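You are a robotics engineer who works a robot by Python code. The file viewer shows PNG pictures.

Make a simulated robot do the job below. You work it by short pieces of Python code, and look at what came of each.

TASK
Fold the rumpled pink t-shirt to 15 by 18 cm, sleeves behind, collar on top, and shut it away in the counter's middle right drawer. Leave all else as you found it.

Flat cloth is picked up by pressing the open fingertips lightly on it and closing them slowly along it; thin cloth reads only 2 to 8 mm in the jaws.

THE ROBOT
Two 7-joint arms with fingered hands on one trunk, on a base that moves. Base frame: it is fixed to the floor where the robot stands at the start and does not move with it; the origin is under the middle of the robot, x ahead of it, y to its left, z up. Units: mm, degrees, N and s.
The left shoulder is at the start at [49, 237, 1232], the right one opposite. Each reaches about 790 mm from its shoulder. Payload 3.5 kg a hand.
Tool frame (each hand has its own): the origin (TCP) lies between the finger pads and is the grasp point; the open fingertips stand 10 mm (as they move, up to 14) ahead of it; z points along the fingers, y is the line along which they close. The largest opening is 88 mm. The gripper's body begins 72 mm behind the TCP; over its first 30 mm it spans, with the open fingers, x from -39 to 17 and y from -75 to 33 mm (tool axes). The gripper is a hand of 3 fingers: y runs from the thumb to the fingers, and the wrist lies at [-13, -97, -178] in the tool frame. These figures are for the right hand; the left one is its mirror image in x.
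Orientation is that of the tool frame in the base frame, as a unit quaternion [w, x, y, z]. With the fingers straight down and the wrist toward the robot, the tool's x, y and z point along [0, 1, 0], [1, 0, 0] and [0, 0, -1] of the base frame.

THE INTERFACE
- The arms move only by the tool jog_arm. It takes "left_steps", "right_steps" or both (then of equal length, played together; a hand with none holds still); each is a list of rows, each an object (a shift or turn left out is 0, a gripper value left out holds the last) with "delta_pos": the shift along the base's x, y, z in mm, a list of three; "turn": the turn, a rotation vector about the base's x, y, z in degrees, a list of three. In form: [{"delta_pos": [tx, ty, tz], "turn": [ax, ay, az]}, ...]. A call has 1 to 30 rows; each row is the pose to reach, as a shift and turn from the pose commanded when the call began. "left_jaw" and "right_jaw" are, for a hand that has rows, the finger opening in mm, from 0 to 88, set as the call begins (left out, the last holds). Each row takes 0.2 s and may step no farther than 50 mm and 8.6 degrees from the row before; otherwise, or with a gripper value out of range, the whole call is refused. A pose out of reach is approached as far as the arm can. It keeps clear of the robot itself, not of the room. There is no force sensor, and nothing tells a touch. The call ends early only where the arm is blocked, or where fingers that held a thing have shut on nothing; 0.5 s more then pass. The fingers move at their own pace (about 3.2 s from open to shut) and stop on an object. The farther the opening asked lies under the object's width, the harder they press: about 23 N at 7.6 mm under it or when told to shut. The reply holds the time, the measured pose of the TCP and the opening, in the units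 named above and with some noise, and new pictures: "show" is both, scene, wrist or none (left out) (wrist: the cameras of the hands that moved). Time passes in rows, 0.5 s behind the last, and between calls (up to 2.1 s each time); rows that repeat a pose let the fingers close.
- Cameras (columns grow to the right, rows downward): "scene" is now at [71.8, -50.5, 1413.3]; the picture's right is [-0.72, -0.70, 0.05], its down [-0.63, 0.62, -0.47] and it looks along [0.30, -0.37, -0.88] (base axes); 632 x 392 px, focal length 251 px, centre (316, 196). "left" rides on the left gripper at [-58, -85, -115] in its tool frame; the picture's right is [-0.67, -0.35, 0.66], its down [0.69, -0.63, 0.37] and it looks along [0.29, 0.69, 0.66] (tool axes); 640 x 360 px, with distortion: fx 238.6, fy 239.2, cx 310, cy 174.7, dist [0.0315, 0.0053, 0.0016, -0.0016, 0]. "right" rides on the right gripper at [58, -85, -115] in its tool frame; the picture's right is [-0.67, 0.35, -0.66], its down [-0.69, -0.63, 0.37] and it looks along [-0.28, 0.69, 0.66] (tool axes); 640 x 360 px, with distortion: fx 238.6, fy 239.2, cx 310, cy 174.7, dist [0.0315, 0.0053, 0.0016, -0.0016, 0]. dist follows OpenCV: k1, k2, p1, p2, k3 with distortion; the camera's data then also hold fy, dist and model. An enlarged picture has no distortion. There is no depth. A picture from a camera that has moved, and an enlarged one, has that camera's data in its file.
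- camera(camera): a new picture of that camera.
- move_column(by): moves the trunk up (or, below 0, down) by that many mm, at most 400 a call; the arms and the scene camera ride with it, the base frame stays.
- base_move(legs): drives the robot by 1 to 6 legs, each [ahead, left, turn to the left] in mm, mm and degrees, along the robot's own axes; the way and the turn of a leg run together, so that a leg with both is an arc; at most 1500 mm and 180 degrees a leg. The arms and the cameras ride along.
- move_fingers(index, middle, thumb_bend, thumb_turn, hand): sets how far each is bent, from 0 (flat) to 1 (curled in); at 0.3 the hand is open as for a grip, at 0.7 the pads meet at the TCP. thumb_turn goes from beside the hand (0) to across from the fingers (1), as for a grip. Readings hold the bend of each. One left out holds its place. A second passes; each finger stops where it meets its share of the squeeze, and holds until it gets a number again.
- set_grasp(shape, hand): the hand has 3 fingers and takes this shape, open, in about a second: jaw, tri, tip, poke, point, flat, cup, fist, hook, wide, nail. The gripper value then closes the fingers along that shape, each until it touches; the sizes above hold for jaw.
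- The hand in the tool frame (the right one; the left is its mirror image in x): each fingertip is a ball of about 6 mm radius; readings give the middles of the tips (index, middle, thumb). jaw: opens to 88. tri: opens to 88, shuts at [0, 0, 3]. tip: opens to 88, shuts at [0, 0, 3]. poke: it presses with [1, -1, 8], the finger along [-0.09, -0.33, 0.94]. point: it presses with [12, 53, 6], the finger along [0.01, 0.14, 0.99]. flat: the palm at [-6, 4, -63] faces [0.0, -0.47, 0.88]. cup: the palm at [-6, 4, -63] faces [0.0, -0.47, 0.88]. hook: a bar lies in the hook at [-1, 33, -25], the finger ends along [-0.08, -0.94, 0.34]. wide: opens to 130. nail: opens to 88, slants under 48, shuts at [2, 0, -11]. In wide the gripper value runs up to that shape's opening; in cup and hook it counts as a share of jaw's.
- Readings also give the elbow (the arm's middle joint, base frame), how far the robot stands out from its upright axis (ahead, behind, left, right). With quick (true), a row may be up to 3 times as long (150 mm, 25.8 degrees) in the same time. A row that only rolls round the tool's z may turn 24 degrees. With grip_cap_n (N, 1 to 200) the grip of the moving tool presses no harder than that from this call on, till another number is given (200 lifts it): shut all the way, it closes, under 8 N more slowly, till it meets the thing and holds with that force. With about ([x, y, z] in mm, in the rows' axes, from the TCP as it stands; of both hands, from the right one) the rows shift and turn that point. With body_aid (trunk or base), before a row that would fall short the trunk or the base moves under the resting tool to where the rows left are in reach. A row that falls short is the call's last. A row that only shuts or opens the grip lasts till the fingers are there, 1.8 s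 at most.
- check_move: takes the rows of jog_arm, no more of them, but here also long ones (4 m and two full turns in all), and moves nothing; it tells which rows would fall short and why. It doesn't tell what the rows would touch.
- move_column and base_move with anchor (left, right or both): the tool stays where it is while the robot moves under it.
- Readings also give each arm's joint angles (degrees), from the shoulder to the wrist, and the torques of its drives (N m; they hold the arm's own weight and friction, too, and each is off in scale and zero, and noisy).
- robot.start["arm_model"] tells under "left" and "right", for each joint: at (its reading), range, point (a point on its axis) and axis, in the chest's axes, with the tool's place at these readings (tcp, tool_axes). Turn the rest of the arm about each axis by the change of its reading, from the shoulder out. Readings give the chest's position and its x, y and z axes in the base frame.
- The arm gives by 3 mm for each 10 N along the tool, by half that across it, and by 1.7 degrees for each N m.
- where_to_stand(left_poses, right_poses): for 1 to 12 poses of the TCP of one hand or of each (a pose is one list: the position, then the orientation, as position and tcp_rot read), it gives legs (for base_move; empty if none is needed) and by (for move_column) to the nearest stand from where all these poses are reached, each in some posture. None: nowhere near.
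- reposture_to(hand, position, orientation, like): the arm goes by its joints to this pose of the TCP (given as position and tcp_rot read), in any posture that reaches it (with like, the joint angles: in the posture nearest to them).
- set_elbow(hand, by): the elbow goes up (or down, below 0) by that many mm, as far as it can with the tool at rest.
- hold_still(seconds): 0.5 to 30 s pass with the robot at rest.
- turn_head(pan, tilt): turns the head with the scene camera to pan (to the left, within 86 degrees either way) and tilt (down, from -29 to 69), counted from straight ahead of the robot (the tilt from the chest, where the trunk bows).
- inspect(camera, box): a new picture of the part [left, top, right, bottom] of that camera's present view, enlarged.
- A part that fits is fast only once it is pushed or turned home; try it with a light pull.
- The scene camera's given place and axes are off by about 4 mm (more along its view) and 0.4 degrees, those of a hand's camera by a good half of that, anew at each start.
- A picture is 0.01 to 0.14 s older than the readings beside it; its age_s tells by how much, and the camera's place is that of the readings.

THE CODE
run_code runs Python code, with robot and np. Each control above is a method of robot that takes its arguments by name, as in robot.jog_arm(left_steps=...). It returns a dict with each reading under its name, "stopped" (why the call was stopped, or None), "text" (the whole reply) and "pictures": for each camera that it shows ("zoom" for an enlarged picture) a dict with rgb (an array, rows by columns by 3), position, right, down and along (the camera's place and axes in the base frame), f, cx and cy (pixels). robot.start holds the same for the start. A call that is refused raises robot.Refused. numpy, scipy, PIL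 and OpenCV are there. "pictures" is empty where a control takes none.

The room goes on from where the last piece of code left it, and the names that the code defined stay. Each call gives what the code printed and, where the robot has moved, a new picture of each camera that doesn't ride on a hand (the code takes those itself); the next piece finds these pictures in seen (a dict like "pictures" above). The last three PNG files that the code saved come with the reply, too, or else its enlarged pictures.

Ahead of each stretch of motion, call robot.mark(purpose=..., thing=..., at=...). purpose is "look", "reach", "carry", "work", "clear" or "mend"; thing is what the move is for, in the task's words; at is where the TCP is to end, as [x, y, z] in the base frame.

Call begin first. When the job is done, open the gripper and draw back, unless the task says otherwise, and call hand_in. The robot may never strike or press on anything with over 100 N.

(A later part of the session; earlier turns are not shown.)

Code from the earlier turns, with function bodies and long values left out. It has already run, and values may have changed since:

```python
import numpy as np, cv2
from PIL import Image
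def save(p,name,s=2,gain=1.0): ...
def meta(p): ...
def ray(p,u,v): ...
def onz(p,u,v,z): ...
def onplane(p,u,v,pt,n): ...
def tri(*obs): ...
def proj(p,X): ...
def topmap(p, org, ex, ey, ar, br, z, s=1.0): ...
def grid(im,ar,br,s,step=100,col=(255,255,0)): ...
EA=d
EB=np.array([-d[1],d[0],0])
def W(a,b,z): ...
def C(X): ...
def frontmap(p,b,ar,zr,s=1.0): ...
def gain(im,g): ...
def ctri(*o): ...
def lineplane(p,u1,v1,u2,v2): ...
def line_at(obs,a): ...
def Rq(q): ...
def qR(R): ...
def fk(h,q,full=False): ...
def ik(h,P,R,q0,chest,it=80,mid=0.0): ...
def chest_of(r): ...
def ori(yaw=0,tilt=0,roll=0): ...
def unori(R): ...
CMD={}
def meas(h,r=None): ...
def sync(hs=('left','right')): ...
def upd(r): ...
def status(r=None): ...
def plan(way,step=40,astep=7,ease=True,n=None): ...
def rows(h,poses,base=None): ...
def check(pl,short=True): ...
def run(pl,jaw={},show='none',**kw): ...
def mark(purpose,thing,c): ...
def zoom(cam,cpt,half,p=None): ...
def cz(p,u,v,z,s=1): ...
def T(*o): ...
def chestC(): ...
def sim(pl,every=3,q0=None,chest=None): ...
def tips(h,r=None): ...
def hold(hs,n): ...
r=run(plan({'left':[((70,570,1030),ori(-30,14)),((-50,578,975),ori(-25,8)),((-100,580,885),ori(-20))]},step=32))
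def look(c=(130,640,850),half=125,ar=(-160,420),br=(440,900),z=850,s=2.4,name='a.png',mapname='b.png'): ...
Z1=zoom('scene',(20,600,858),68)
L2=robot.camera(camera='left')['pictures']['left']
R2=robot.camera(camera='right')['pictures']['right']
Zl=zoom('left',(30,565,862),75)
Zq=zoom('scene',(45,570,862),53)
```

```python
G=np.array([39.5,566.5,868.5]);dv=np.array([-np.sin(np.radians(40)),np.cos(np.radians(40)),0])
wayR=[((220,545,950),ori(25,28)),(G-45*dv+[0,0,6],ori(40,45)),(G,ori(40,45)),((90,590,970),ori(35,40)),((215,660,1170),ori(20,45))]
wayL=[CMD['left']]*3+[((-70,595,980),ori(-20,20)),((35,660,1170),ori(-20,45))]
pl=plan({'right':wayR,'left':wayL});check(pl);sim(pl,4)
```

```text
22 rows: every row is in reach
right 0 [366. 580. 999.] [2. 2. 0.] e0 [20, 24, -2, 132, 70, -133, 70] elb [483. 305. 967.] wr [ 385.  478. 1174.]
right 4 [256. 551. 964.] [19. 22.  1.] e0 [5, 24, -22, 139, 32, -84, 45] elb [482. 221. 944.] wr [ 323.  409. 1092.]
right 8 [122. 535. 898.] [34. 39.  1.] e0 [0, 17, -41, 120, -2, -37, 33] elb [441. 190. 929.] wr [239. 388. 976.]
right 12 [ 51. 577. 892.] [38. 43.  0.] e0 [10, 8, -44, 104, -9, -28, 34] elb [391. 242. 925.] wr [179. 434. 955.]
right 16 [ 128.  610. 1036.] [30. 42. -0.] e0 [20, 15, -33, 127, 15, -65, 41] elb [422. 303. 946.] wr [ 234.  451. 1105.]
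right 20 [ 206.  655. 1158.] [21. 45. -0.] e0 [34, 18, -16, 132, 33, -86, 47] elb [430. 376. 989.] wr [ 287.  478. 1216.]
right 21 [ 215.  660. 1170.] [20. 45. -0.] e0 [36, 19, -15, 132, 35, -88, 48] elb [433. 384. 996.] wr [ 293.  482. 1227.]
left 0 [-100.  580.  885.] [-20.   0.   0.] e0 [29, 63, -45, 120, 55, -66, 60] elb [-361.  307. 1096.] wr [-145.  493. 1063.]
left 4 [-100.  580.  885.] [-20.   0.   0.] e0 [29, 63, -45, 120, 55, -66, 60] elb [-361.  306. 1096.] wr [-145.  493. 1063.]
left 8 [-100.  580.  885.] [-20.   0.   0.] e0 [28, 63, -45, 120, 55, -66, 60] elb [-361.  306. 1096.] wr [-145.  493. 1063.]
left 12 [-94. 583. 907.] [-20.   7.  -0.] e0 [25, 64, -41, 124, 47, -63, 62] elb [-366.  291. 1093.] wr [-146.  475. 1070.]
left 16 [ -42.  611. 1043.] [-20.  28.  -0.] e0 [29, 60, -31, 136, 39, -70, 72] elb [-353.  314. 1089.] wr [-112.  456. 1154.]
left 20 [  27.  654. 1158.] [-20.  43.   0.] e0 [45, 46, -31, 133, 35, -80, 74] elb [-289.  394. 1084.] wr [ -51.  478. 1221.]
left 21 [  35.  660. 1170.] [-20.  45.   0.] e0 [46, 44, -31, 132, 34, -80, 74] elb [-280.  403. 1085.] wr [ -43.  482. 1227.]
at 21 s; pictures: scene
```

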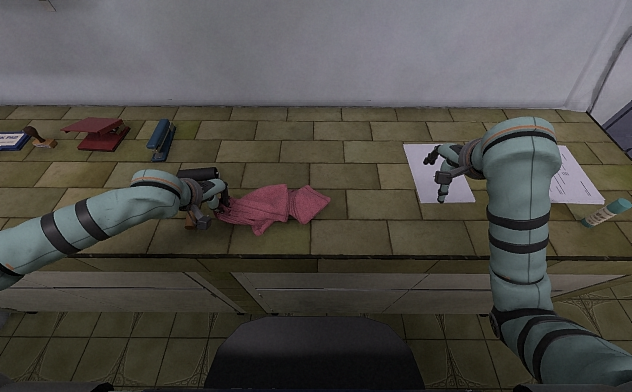

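```python
mark('reach','pink t-shirt',G)
r=run(plan({'right':wayR[:2]},step=33),{'right':30},show='wrist');status(r);print(tips('right'),r['right_fingertips'])
R3=r['pictures']['right'];save(R3,'a.png',2,1.3)
Zr=zoom('right',(50,555,865),110);save(Zr,'b.png',2,1.6)
```

```text
left [-101.   579.6  885.2] [-20.1  -0.    0.3] err [-1.  -0.4  0.2] grip 0.0 q [29, 64, -45, 120, 55, -66, 60] elbow [-361.  305. 1099.]
right [ 68.1 532.2 874.7] [40.  45.2  0.1] err [-0.3  0.1  0.2] grip 31.5 q [0, 11, -44, 108, -10, -19, 25] elbow [408. 188. 922.]
t 24.4 base [131. 154.] 0.4 chest [ 129.  144. 1223.] travel [-298.0, 156.0]
[[ 53.9 542.  887.8]
 [ 63.9 551.3 888. ]
 [ 77.  520.8 857.8]] [[4.6, 21.0, 2.6], [-9.1, 21.6, 2.9], [0.5, -22.2, 1.7]]
at 24 s; pictures: scene, a.png, b.png
```

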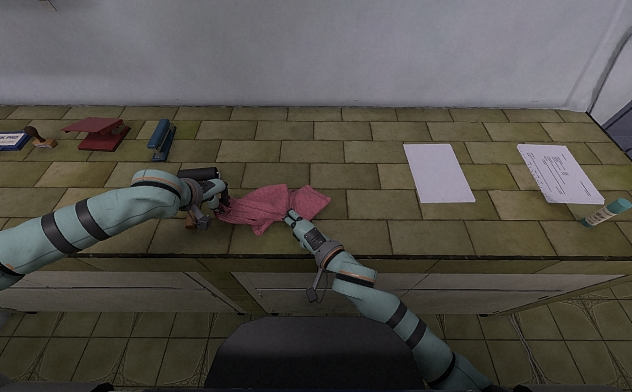

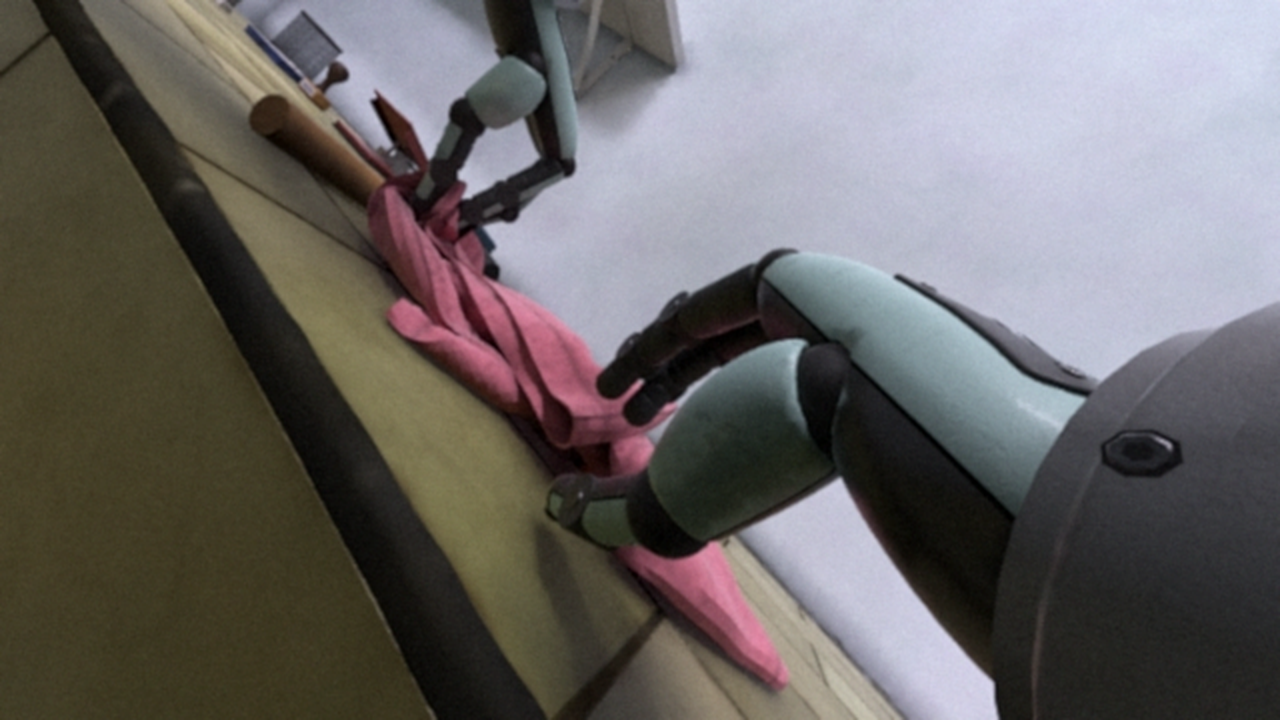

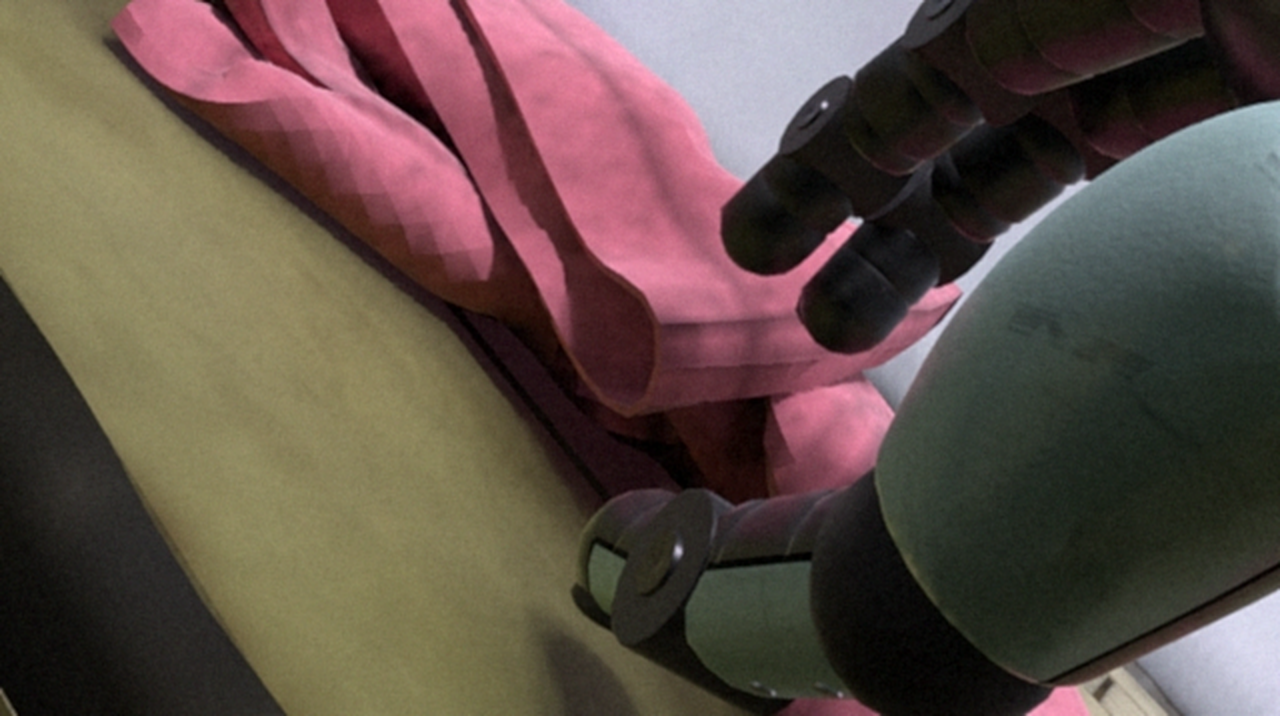

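```python
G=np.array([39.5,565.5,871.5])
r=run(plan({'right':[(G,ori(40,45))]},step=15))
r=run(hold(['right'],1),{'right':0},show='wrist');status(r);print(r['right_fingertips'])
Zr=zoom('right',G,110);save(Zr,'b.png',2,1.6)
```

```text
left [-101.   579.8  885.4] [-20.1  -0.    0.3] err [-1.  -0.2  0.4] grip 0.0 q [29, 64, -45, 120, 55, -66, 60] elbow [-361.  305. 1099.]
right [ 39.2 565.4 872.1] [40.1 45.2 -0.1] err [-0.3 -0.1  0.6] grip 0.0 q [6, 6, -43, 100, -10, -19, 25] elbow [378. 221. 921.]
t 28.0 base [131. 154.] 0.4 chest [ 129.  145. 1223.] travel [-298.0, 156.0]
[[6.3, 1.2, 3.3], [-10.0, 0.0, 4.4], [-0.3, -10.2, 4.9]]
at 28 s; pictures: scene, b.png
```

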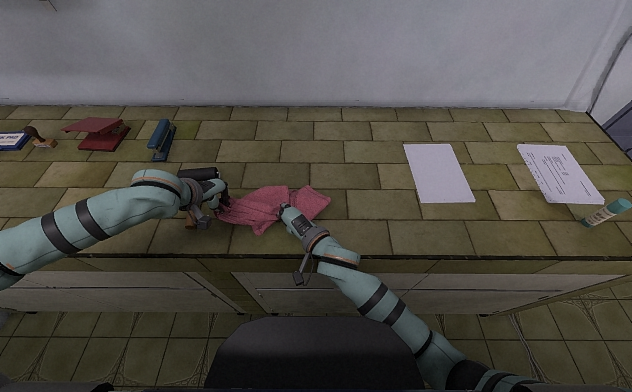

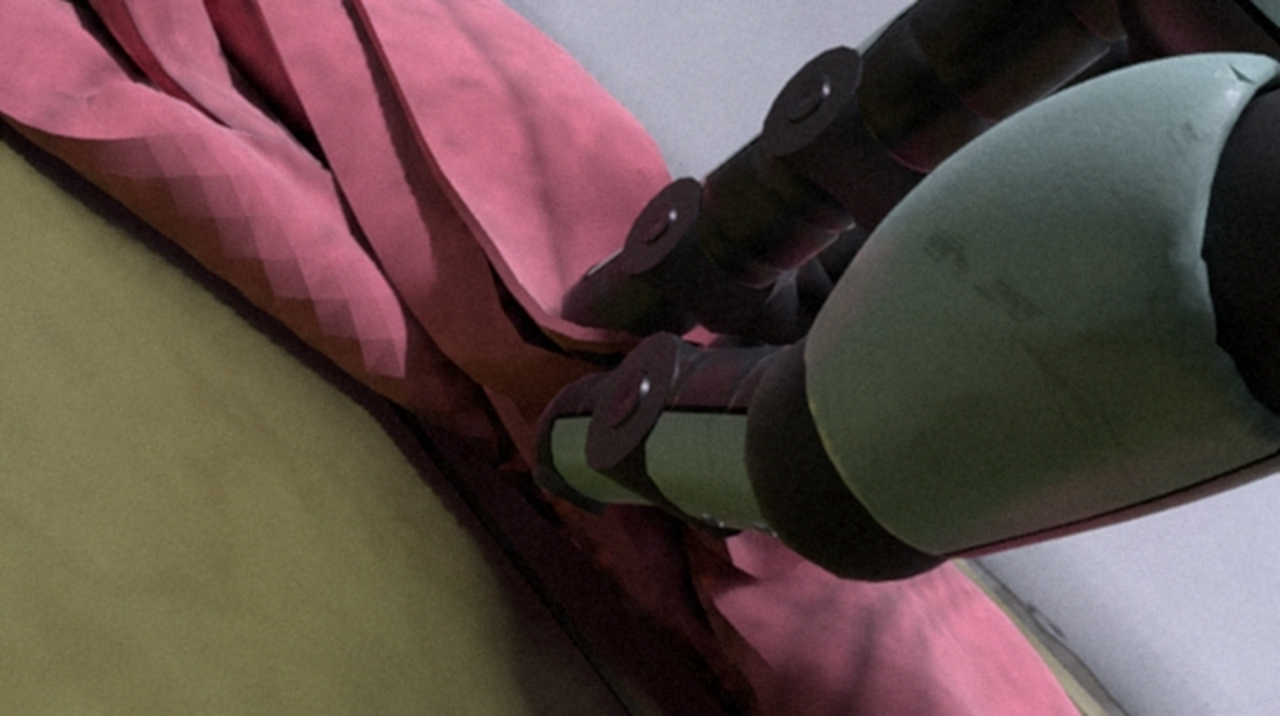

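```python
mark('work','pink t-shirt',[215,660,1190])
pl=plan({'right':[((95,590,975),ori(35,40)),((213,665,1190),ori(25,45))],'left':[((-60,598,985),ori(-22,20)),((47,665,1190),ori(-25,45))]},step=32)
if check(pl):
    r=run(pl,show='wrist');status(r)
    Z2=zoom('scene',(130,660,1030),125);save(Z2,'a.png',2,1.6)
    save(r['pictures']['left'],'b.png',2,1.4);save(r['pictures']['right'],'c.png',2,1.3)
```

```text
13 rows: every row is in reach
left [  46.6  664.5 1190.6] [-25.   44.9  -0.2] err [-0.4 -0.5  0.6] grip 0.0 q [52, 48, -32, 130, 40, -74, 73] elbow [-289.  413. 1116.]
right [ 213.   664.9 1190.6] [25.5 45.1 -0.3] err [ 0.  -0.1  0.6] grip 0.0 q [40, 19, -10, 130, 44, -89, 44] elbow [ 433.  399. 1008.]
t 31.2 base [131. 154.] 0.4 chest [ 130.  146. 1223.] travel [-298.0, 156.0]
at 32 s; pictures: scene, a.png, b.png, c.png
```

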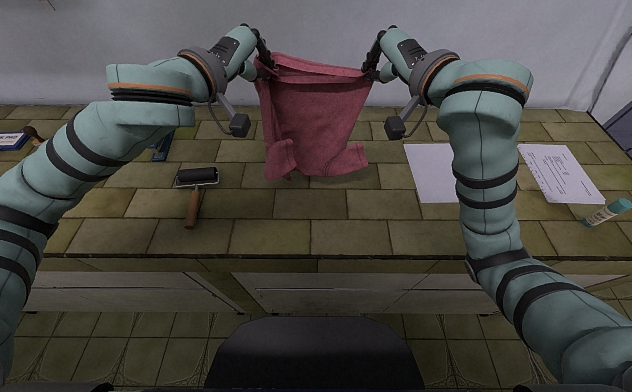

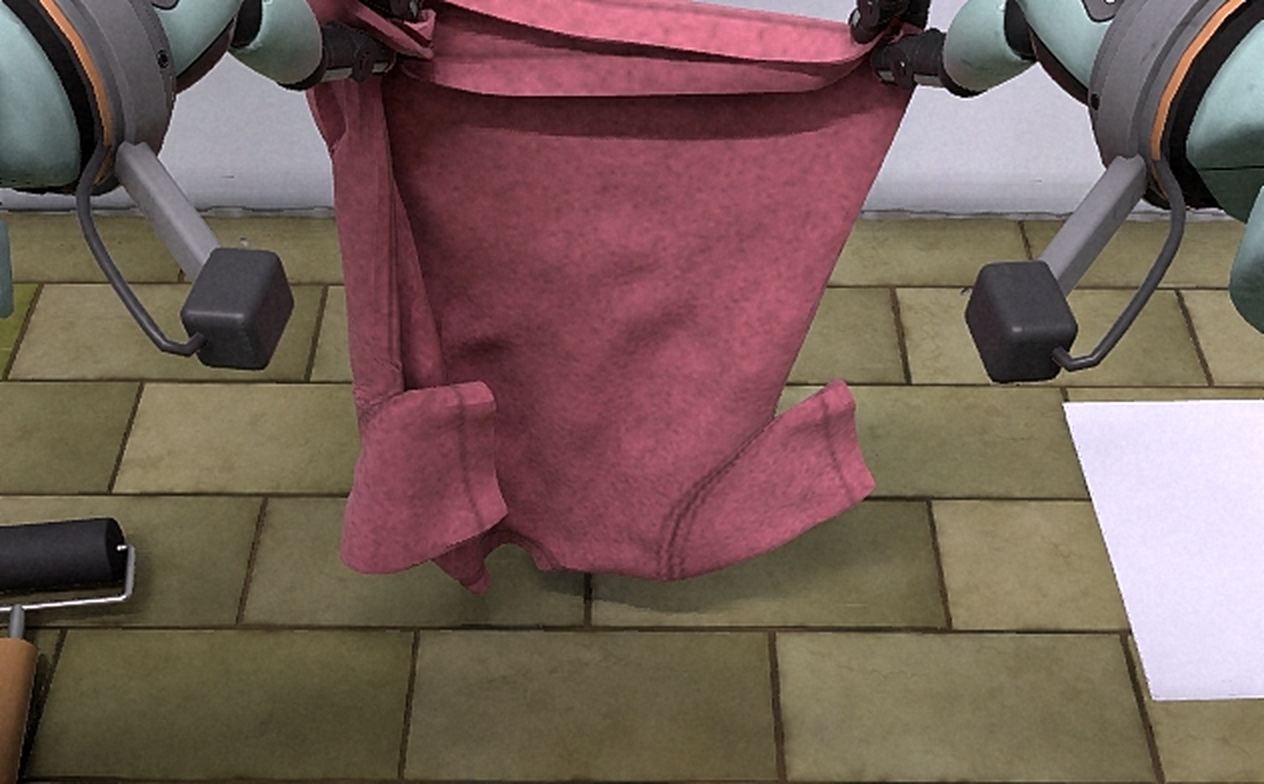

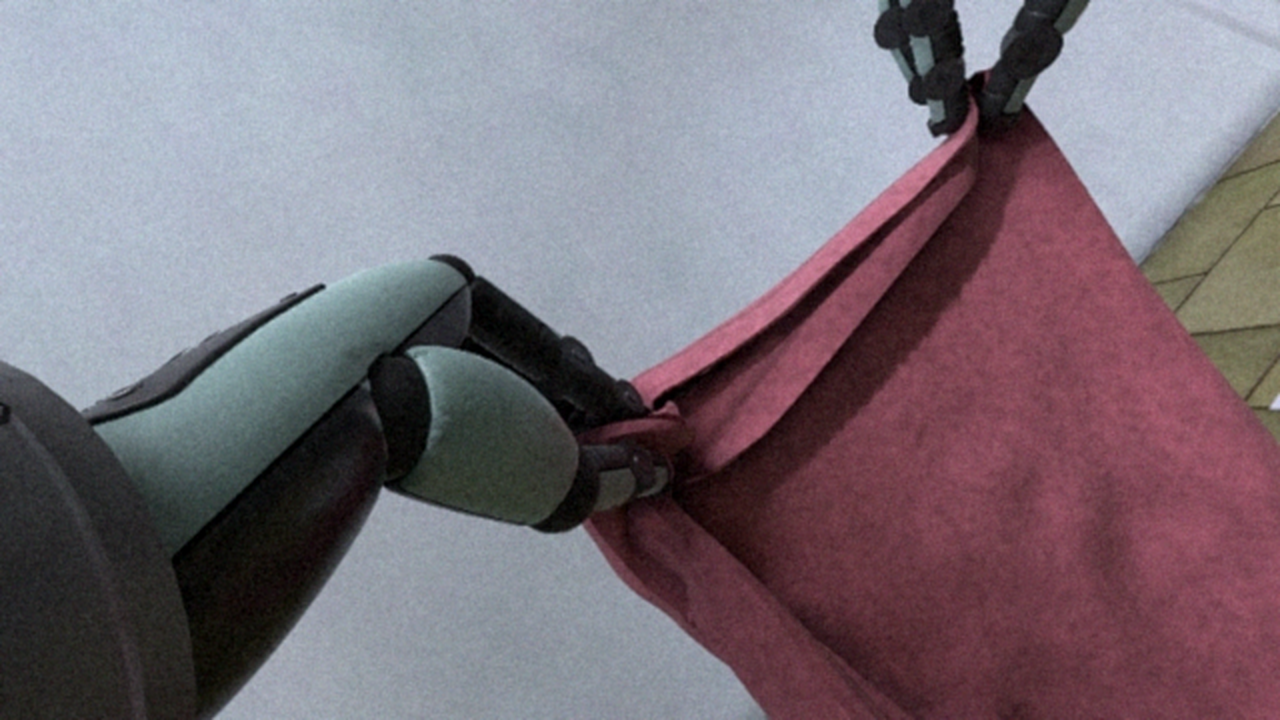

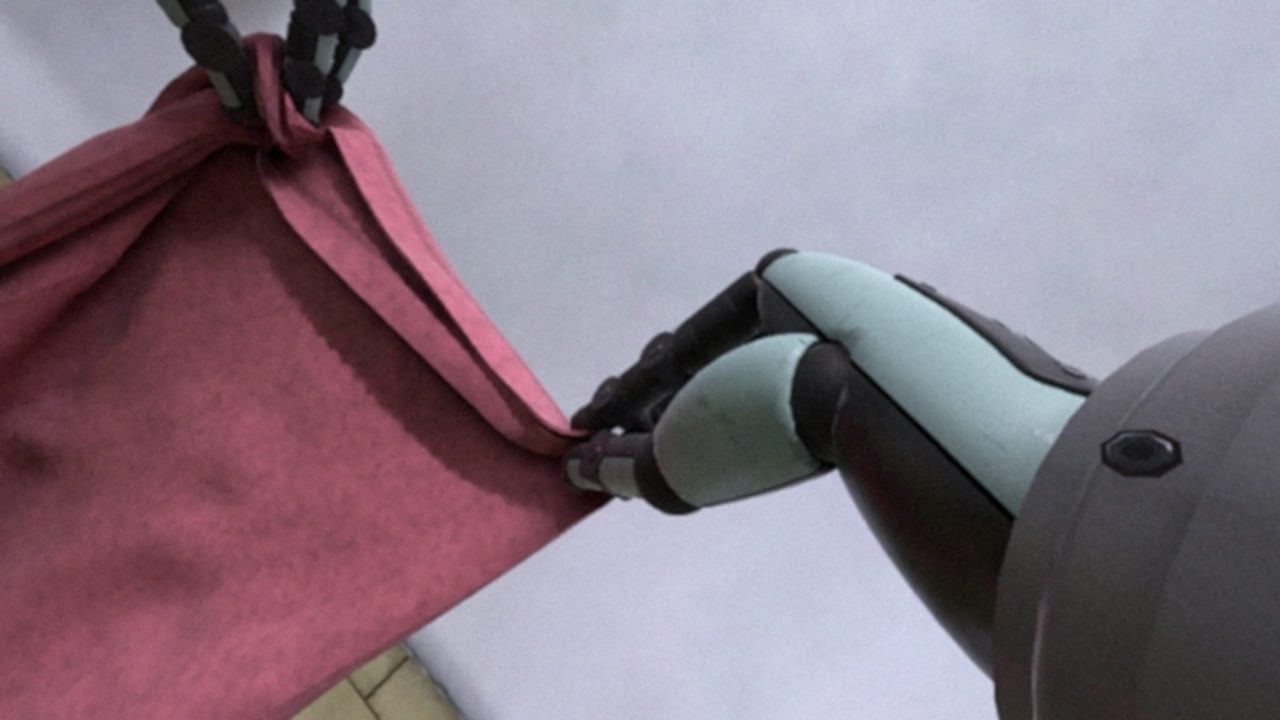

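```python
status()
Z3=zoom('scene',(90,690,900),53);save(Z3,'a.png',2.4,2.0)
Z4=zoom('scene',(110,670,1060),110);save(Z4,'b.png',2.2,1.8)
```

```text
left [  46.6  664.5 1190.6] [-25.   44.9  -0.2] err [-0.4 -0.5  0.6] grip 0.0 q [52, 48, -32, 130, 40, -74, 73] elbow [-289.  413. 1116.]
right [ 213.   664.9 1190.6] [25.5 45.1 -0.3] err [ 0.  -0.1  0.6] grip 0.0 q [40, 19, -10, 130, 44, -89, 44] elbow [ 433.  399. 1008.]
t 31.2 base [131. 154.] 0.4 chest [ 130.  146. 1223.] travel [-298.0, 156.0]
at 34 s; pictures: a.png, b.png
```

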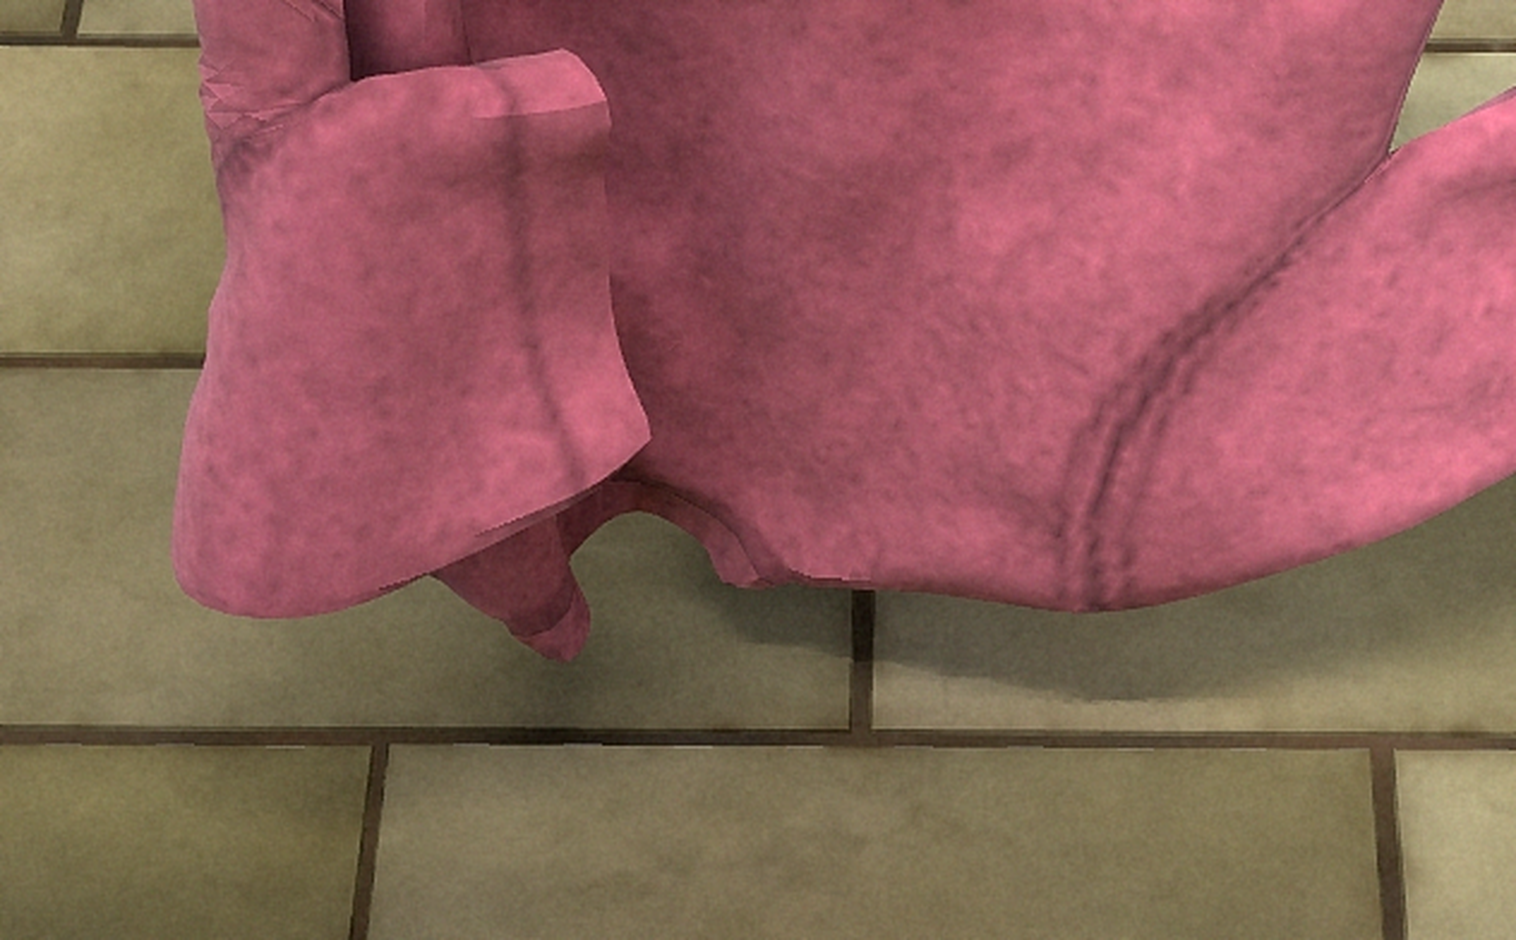

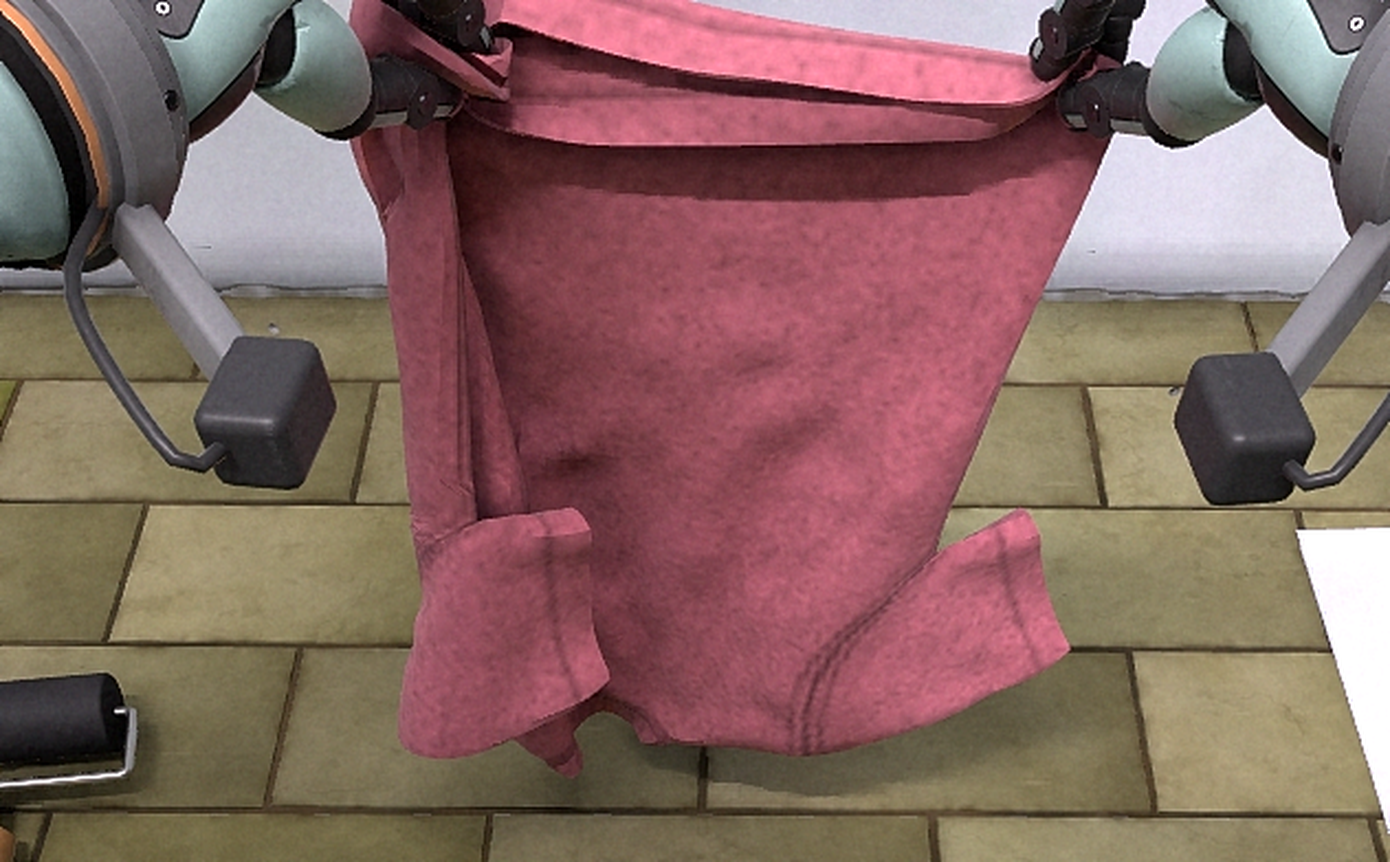

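```python
def cb(p,u,v,b,s=1): return C(onplane(p,(u+.5)/s-.5,(v+.5)/s-.5,W(0,b,0),EB)).round(0)
for b in (660,680,700):
    print(b,'shoulder',cb(Z4,805,755,b,2.2),'neckR',cb(Z4,650,743,b,2.2),'neckL',cb(Z4,572,777,b,2.2),'pit',cb(Z4,937,550,b,2.2),'cuff',cb(Z4,1068,648,b,2.2),cb(Z4,1025,510,b,2.2))
Rr=robot.camera(camera='right')['pictures']['right'];Ll=robot.camera(camera='left')['pictures']['left']
def pair(b,z,tilt,yaw=20,aR=240,gap=166,dzl=0): return ((aR-gap,b,z+dzl),ori(-yaw,tilt)),((aR,b,z),ori(yaw,tilt))
def both(ws): return {'left':[w[0] for w in ws],'right':[w[1] for w in ws]}
ws=[pair(560,1185,10),pair(470,1150,-20),pair(590,1070,-15),pair(700,950,0),pair(750,875,8)]
pl=plan(both(ws),step=30);check(pl);sim(pl,4)
```

```text
660 shoulder [150. 660. 898.] neckR [ 86. 660. 905.] neckL [ 52. 660. 881.] pit [ 193.  660. 1016.] cuff [248. 660. 965.] [ 221.  660. 1035.]
680 shoulder [151. 680. 872.] neckR [ 84. 680. 879.] neckL [ 48. 680. 855.] pit [196. 680. 996.] cuff [253. 680. 942.] [ 226.  680. 1016.]
700 shoulder [152. 700. 846.] neckR [ 82. 700. 854.] neckL [ 44. 700. 828.] pit [199. 700. 976.] cuff [259. 700. 920.] [230. 700. 997.]
24 rows: every row is in reach
left 0 [  50.  656. 1190.] [-24.  42.  -0.] e0 [54, 47, -32, 130, 44, -80, 75] elb [-284.  421. 1119.] wr [ -41.  488. 1257.]
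left 4 [  73.  574. 1186.] [-21.  15.  -0.] e0 [78, 48, -42, 132, 92, -117, 106] elb [-253.  468. 1224.] wr [  12.  449. 1333.]
left 8 [  74.  479. 1161.] [-20. -13.   0.] e0 [100, 53, -61, 131, 124, -109, 115] elb [-241.  460. 1327.] wr [  43.  432. 1356.]
left 12 [  74.  534. 1105.] [-20. -17.   0.] e0 [95, 51, -70, 121, 114, -100, 102] elb [-238.  470. 1297.] wr [  48.  500. 1304.]
left 16 [  74.  635. 1027.] [-20.  -9.  -0.] e0 [82, 45, -71, 106, 90, -88, 85] elb [-231.  479. 1222.] wr [  39.  576. 1218.]
left 20 [ 74. 711. 935.] [-20.   2.   0.] e0 [69, 38, -70, 90, 62, -69, 73] elb [-216.  471. 1145.] wr [  27.  620. 1110.]
left 23 [ 74. 750. 875.] [-20.   8.   0.] e0 [63, 31, -70, 76, 46, -53, 67] elb [-194.  462. 1103.] wr [  21.  641. 1038.]
right 0 [ 216.  656. 1190.] [24. 42.  0.] e0 [41, 20, -10, 131, 48, -95, 48] elb [ 435.  405. 1013.] wr [ 308.  488. 1257.]
right 4 [ 239.  574. 1186.] [21. 15.  0.] e0 [60, 44, -20, 136, 100, -134, 101] elb [ 516.  452. 1143.] wr [ 301.  449. 1333.]
right 8 [ 240.  479. 1161.] [ 20. -13.   0.] e0 [88, 63, -48, 137, 129, -116, 112] elb [ 551.  439. 1292.] wr [ 271.  432. 1356.]
right 12 [ 240.  534. 1105.] [ 20. -17.  -0.] e0 [85, 61, -60, 127, 116, -105, 98] elb [ 546.  446. 1270.] wr [ 266.  500. 1304.]
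right 16 [ 240.  635. 1027.] [20. -9.  0.] e0 [72, 54, -61, 111, 90, -91, 79] elb [ 534.  454. 1200.] wr [ 275.  576. 1218.]
right 20 [240. 711. 935.] [20.  2.  0.] e0 [60, 45, -60, 95, 63, -70, 65] elb [ 515.  446. 1127.] wr [ 287.  620. 1110.]
right 23 [240. 750. 875.] [20.  8. -0.] e0 [55, 38, -60, 81, 48, -53, 58] elb [ 492.  440. 1089.] wr [ 293.  641. 1038.]
at 34 s; pictures: scene
```

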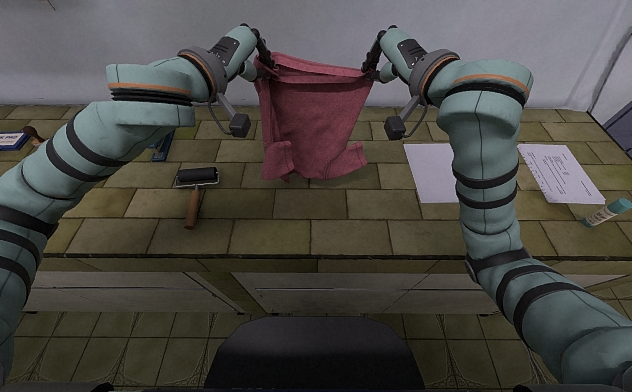

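```python
ws=[pair(560,1195,12,aR=250),pair(462,1160,-20,aR=268),pair(570,1095,-16,aR=262),pair(680,985,-4,aR=250),pair(722,900,6,aR=243)]
pl=plan(both(ws),step=[34,28,26,26,24])
if check(pl):
    mark('work','pink t-shirt',[240,745,875])
    r=run(pl,show='wrist');status(r)
    Z5=look((130,590,850),125,ar=(-120,380),br=(400,820),z=852,s=2.6)
```

```text
26 rows: every row is in reach
left [ 76.9 722.  900.3] [-19.9   6.    0.2] err [-0.1  0.   0.3] grip 0.0 q [51, 27, -49, 87, 47, -73, 60] elbow [-193.  430. 1053.]
right [242.6 721.6 900.6] [20.1  6.1 -0.2] err [-0.4 -0.4  0.6] grip 0.0 q [37, 23, -26, 91, 46, -79, 41] elbow [ 451.  385. 1001.]
t 40.4 base [131. 154.] 0.4 chest [ 130.  147. 1223.] travel [-298.0, 156.0]
at 41 s; pictures: scene, a.png, b.png
```

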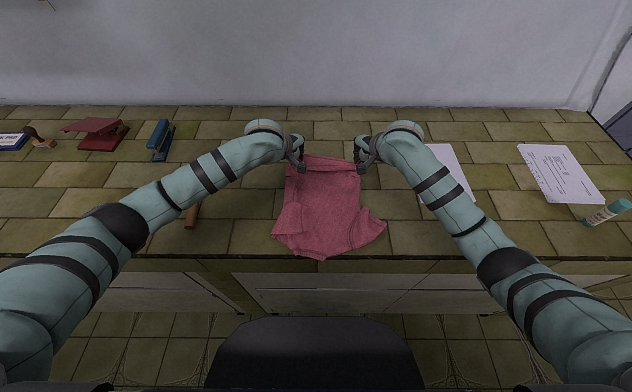

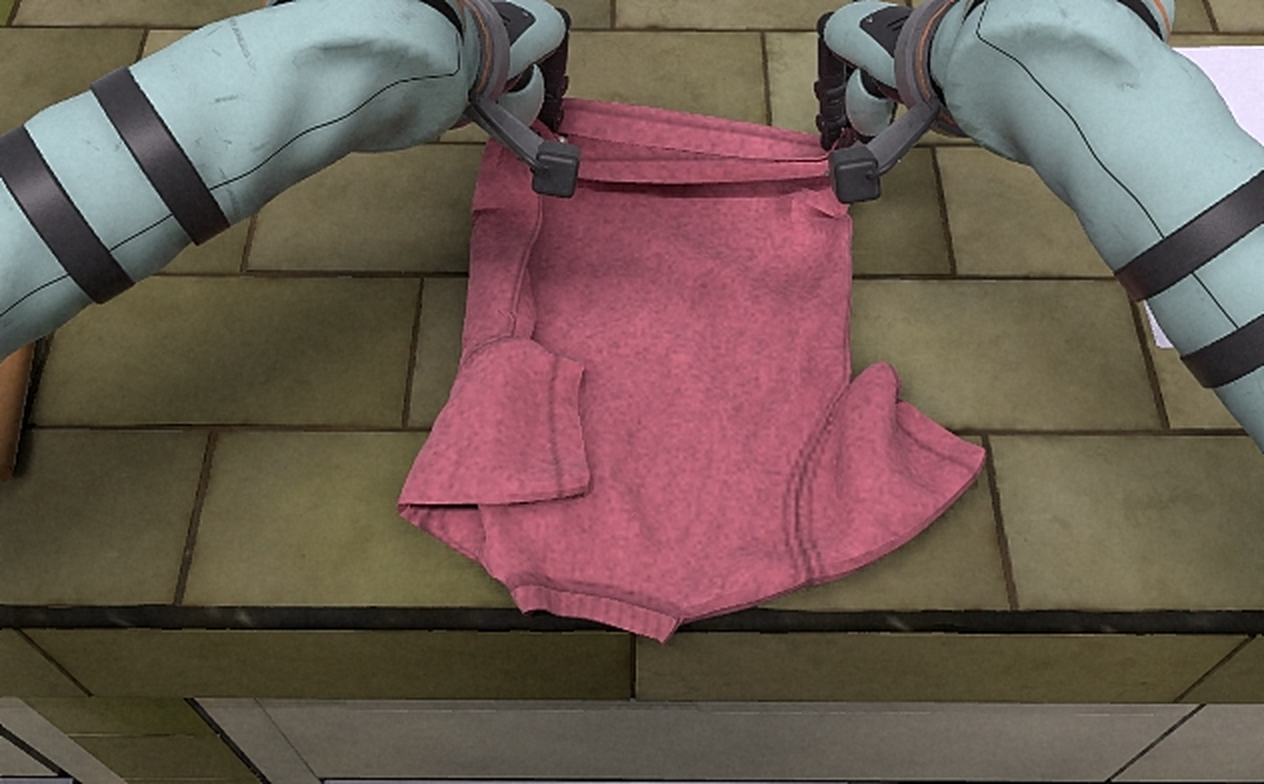

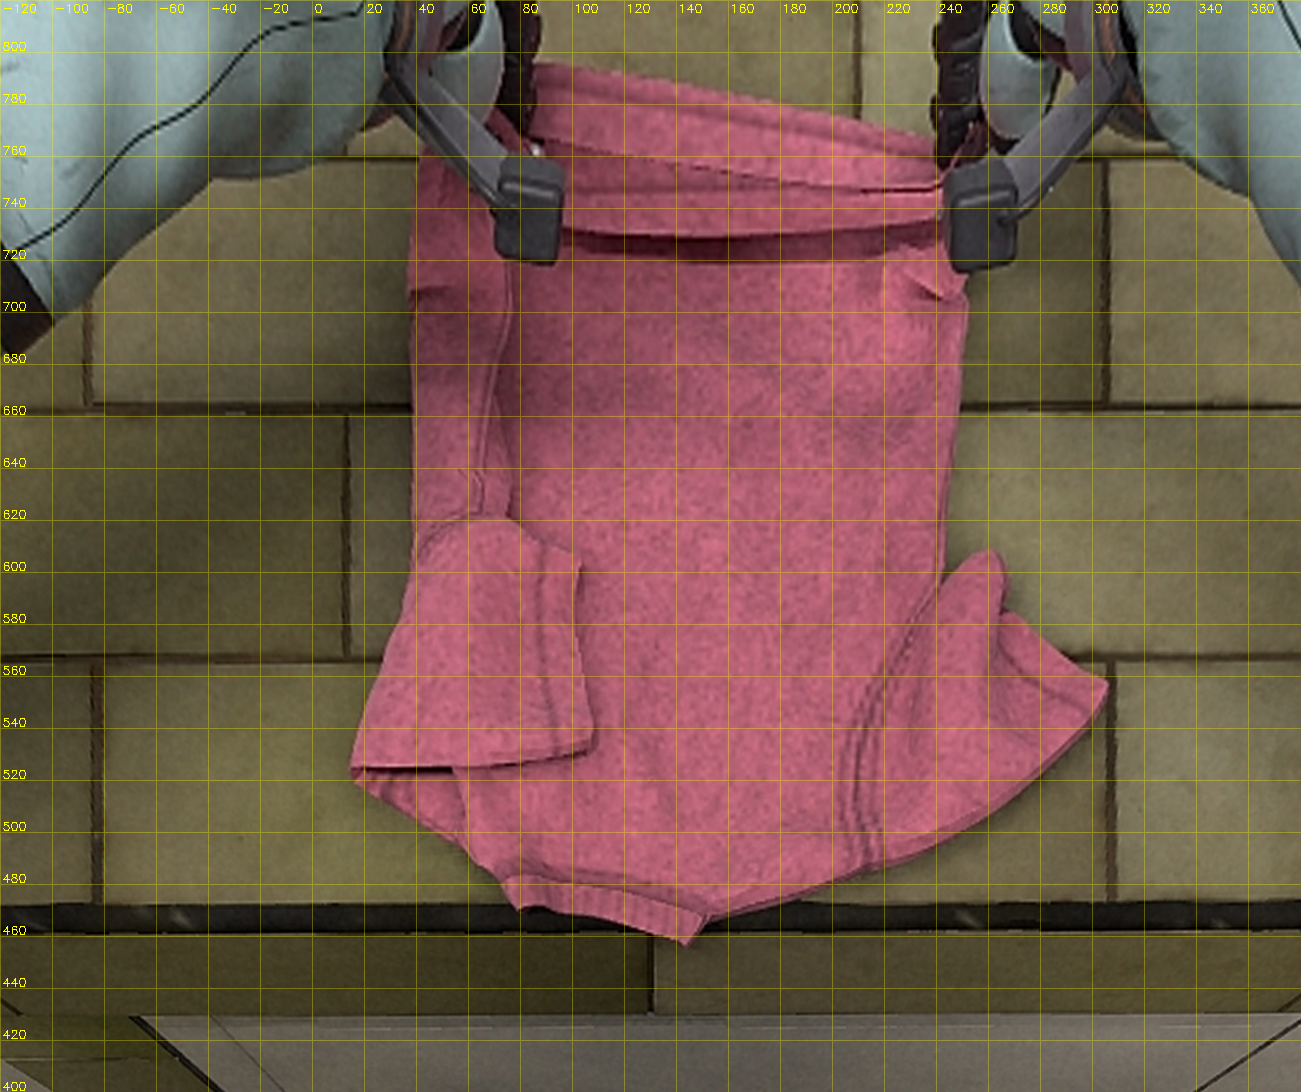

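```python
ws=[pair(742,870,-20,aR=243,gap=160)]
pl=plan(both(ws),step=12,astep=5)
if check(pl):
    run(pl)
    mark('clear','pink t-shirt',[-30,700,960])
    run(hold(['left'],1),{'left':36})
    r=run(plan({'left':[((70,742,905),ori(-20,-14)),((-40,700,965),ori(-30,0))]},step=30),show='wrist');status(r)
    Z6=look((130,620,850),110,ar=(-80,340),br=(440,820),z=852,s=2.8)
    L6=r['pictures']['left'];save(L6,'c.png',2,1.4)
```

```text
7 rows: every row is in reach
left [-40.9 700.  965.1] [-30.1   0.1   0.2] err [-0.9  0.   0.1] grip 35.3 q [47, 45, -36, 98, 76, -80, 39] elbow [-282.  403. 1090.]
right [242.2 742.4 870.5] [ 20.2 -20.1  -0. ] err [-0.8  0.4  0.5] grip 0.0 q [56, 15, -27, 56, 62, -96, 37] elbow [ 386.  455. 1064.]
t 47.9 base [132. 154.] 0.4 chest [ 130.  147. 1223.] travel [-298.0, 156.0]
at 48 s; pictures: scene, a.png, b.png, c.png
```

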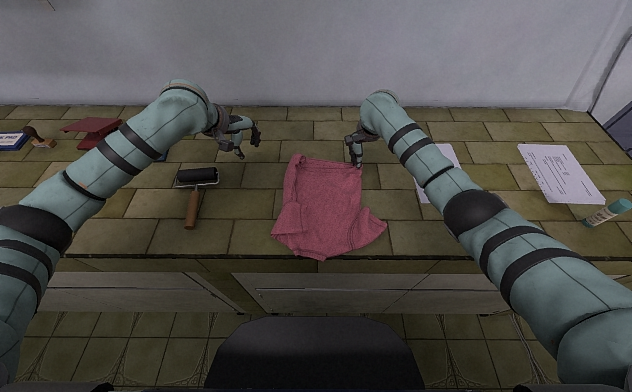

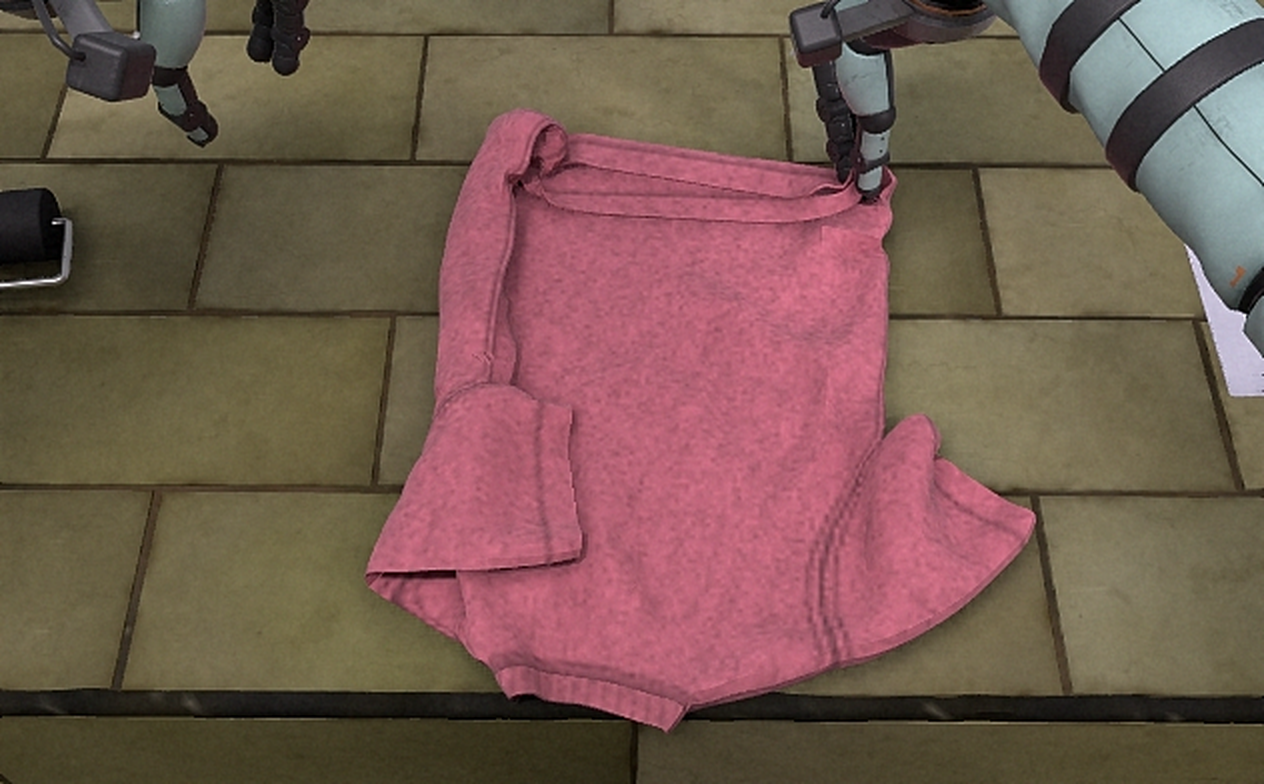

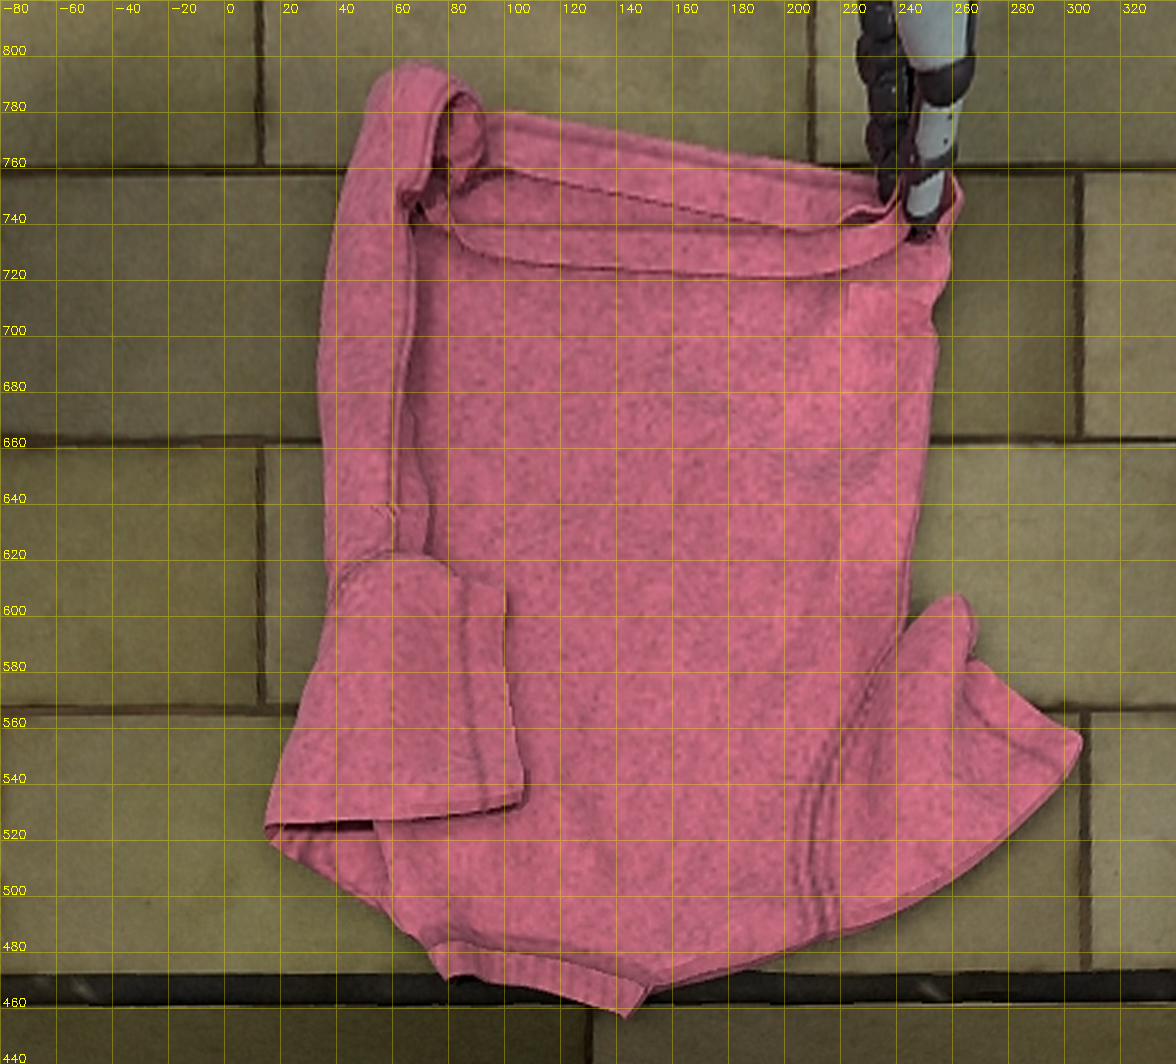

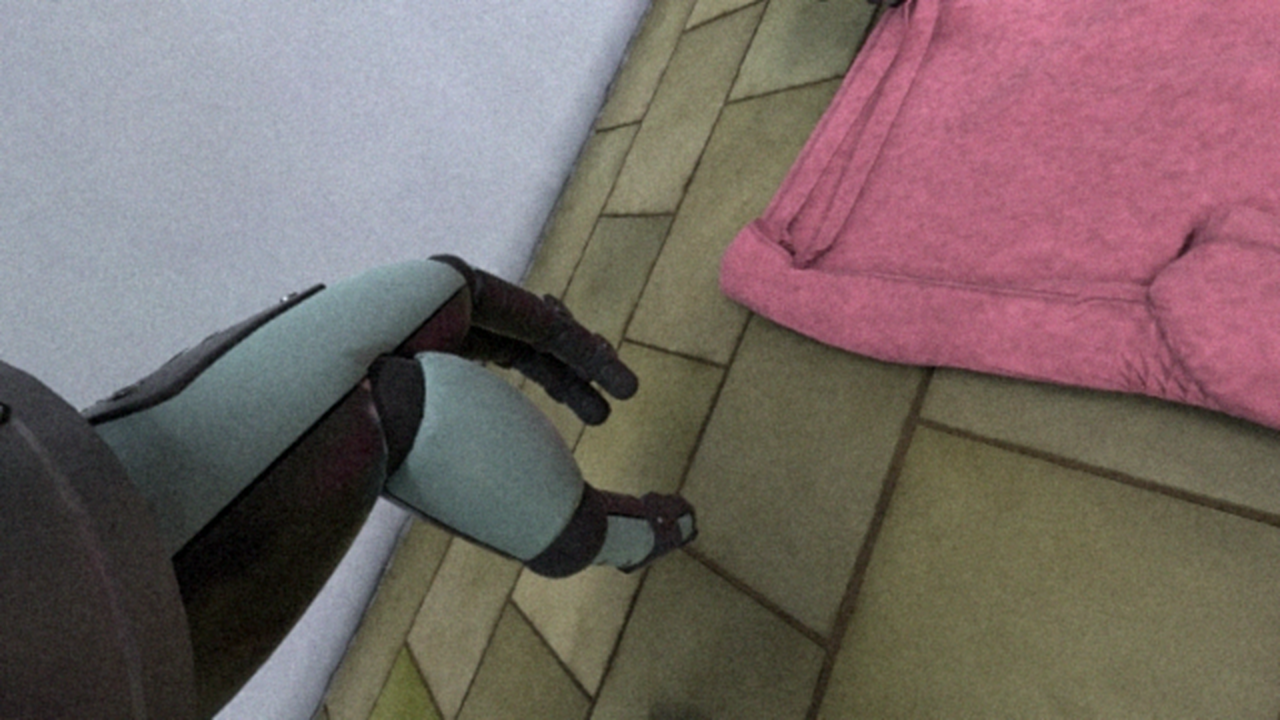

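```python
Za=zoom('scene',(80,750,860),53);save(Za,'a.png',2.4,1.7)
Zb=zoom('left',(72,750,865),58);save(Zb,'b.png',2,1.8)
Zc=zoom('right',(72,750,865),70);save(Zc,'c.png',2,1.7)
```

```text
at 48 s; pictures: a.png, b.png, c.png
```

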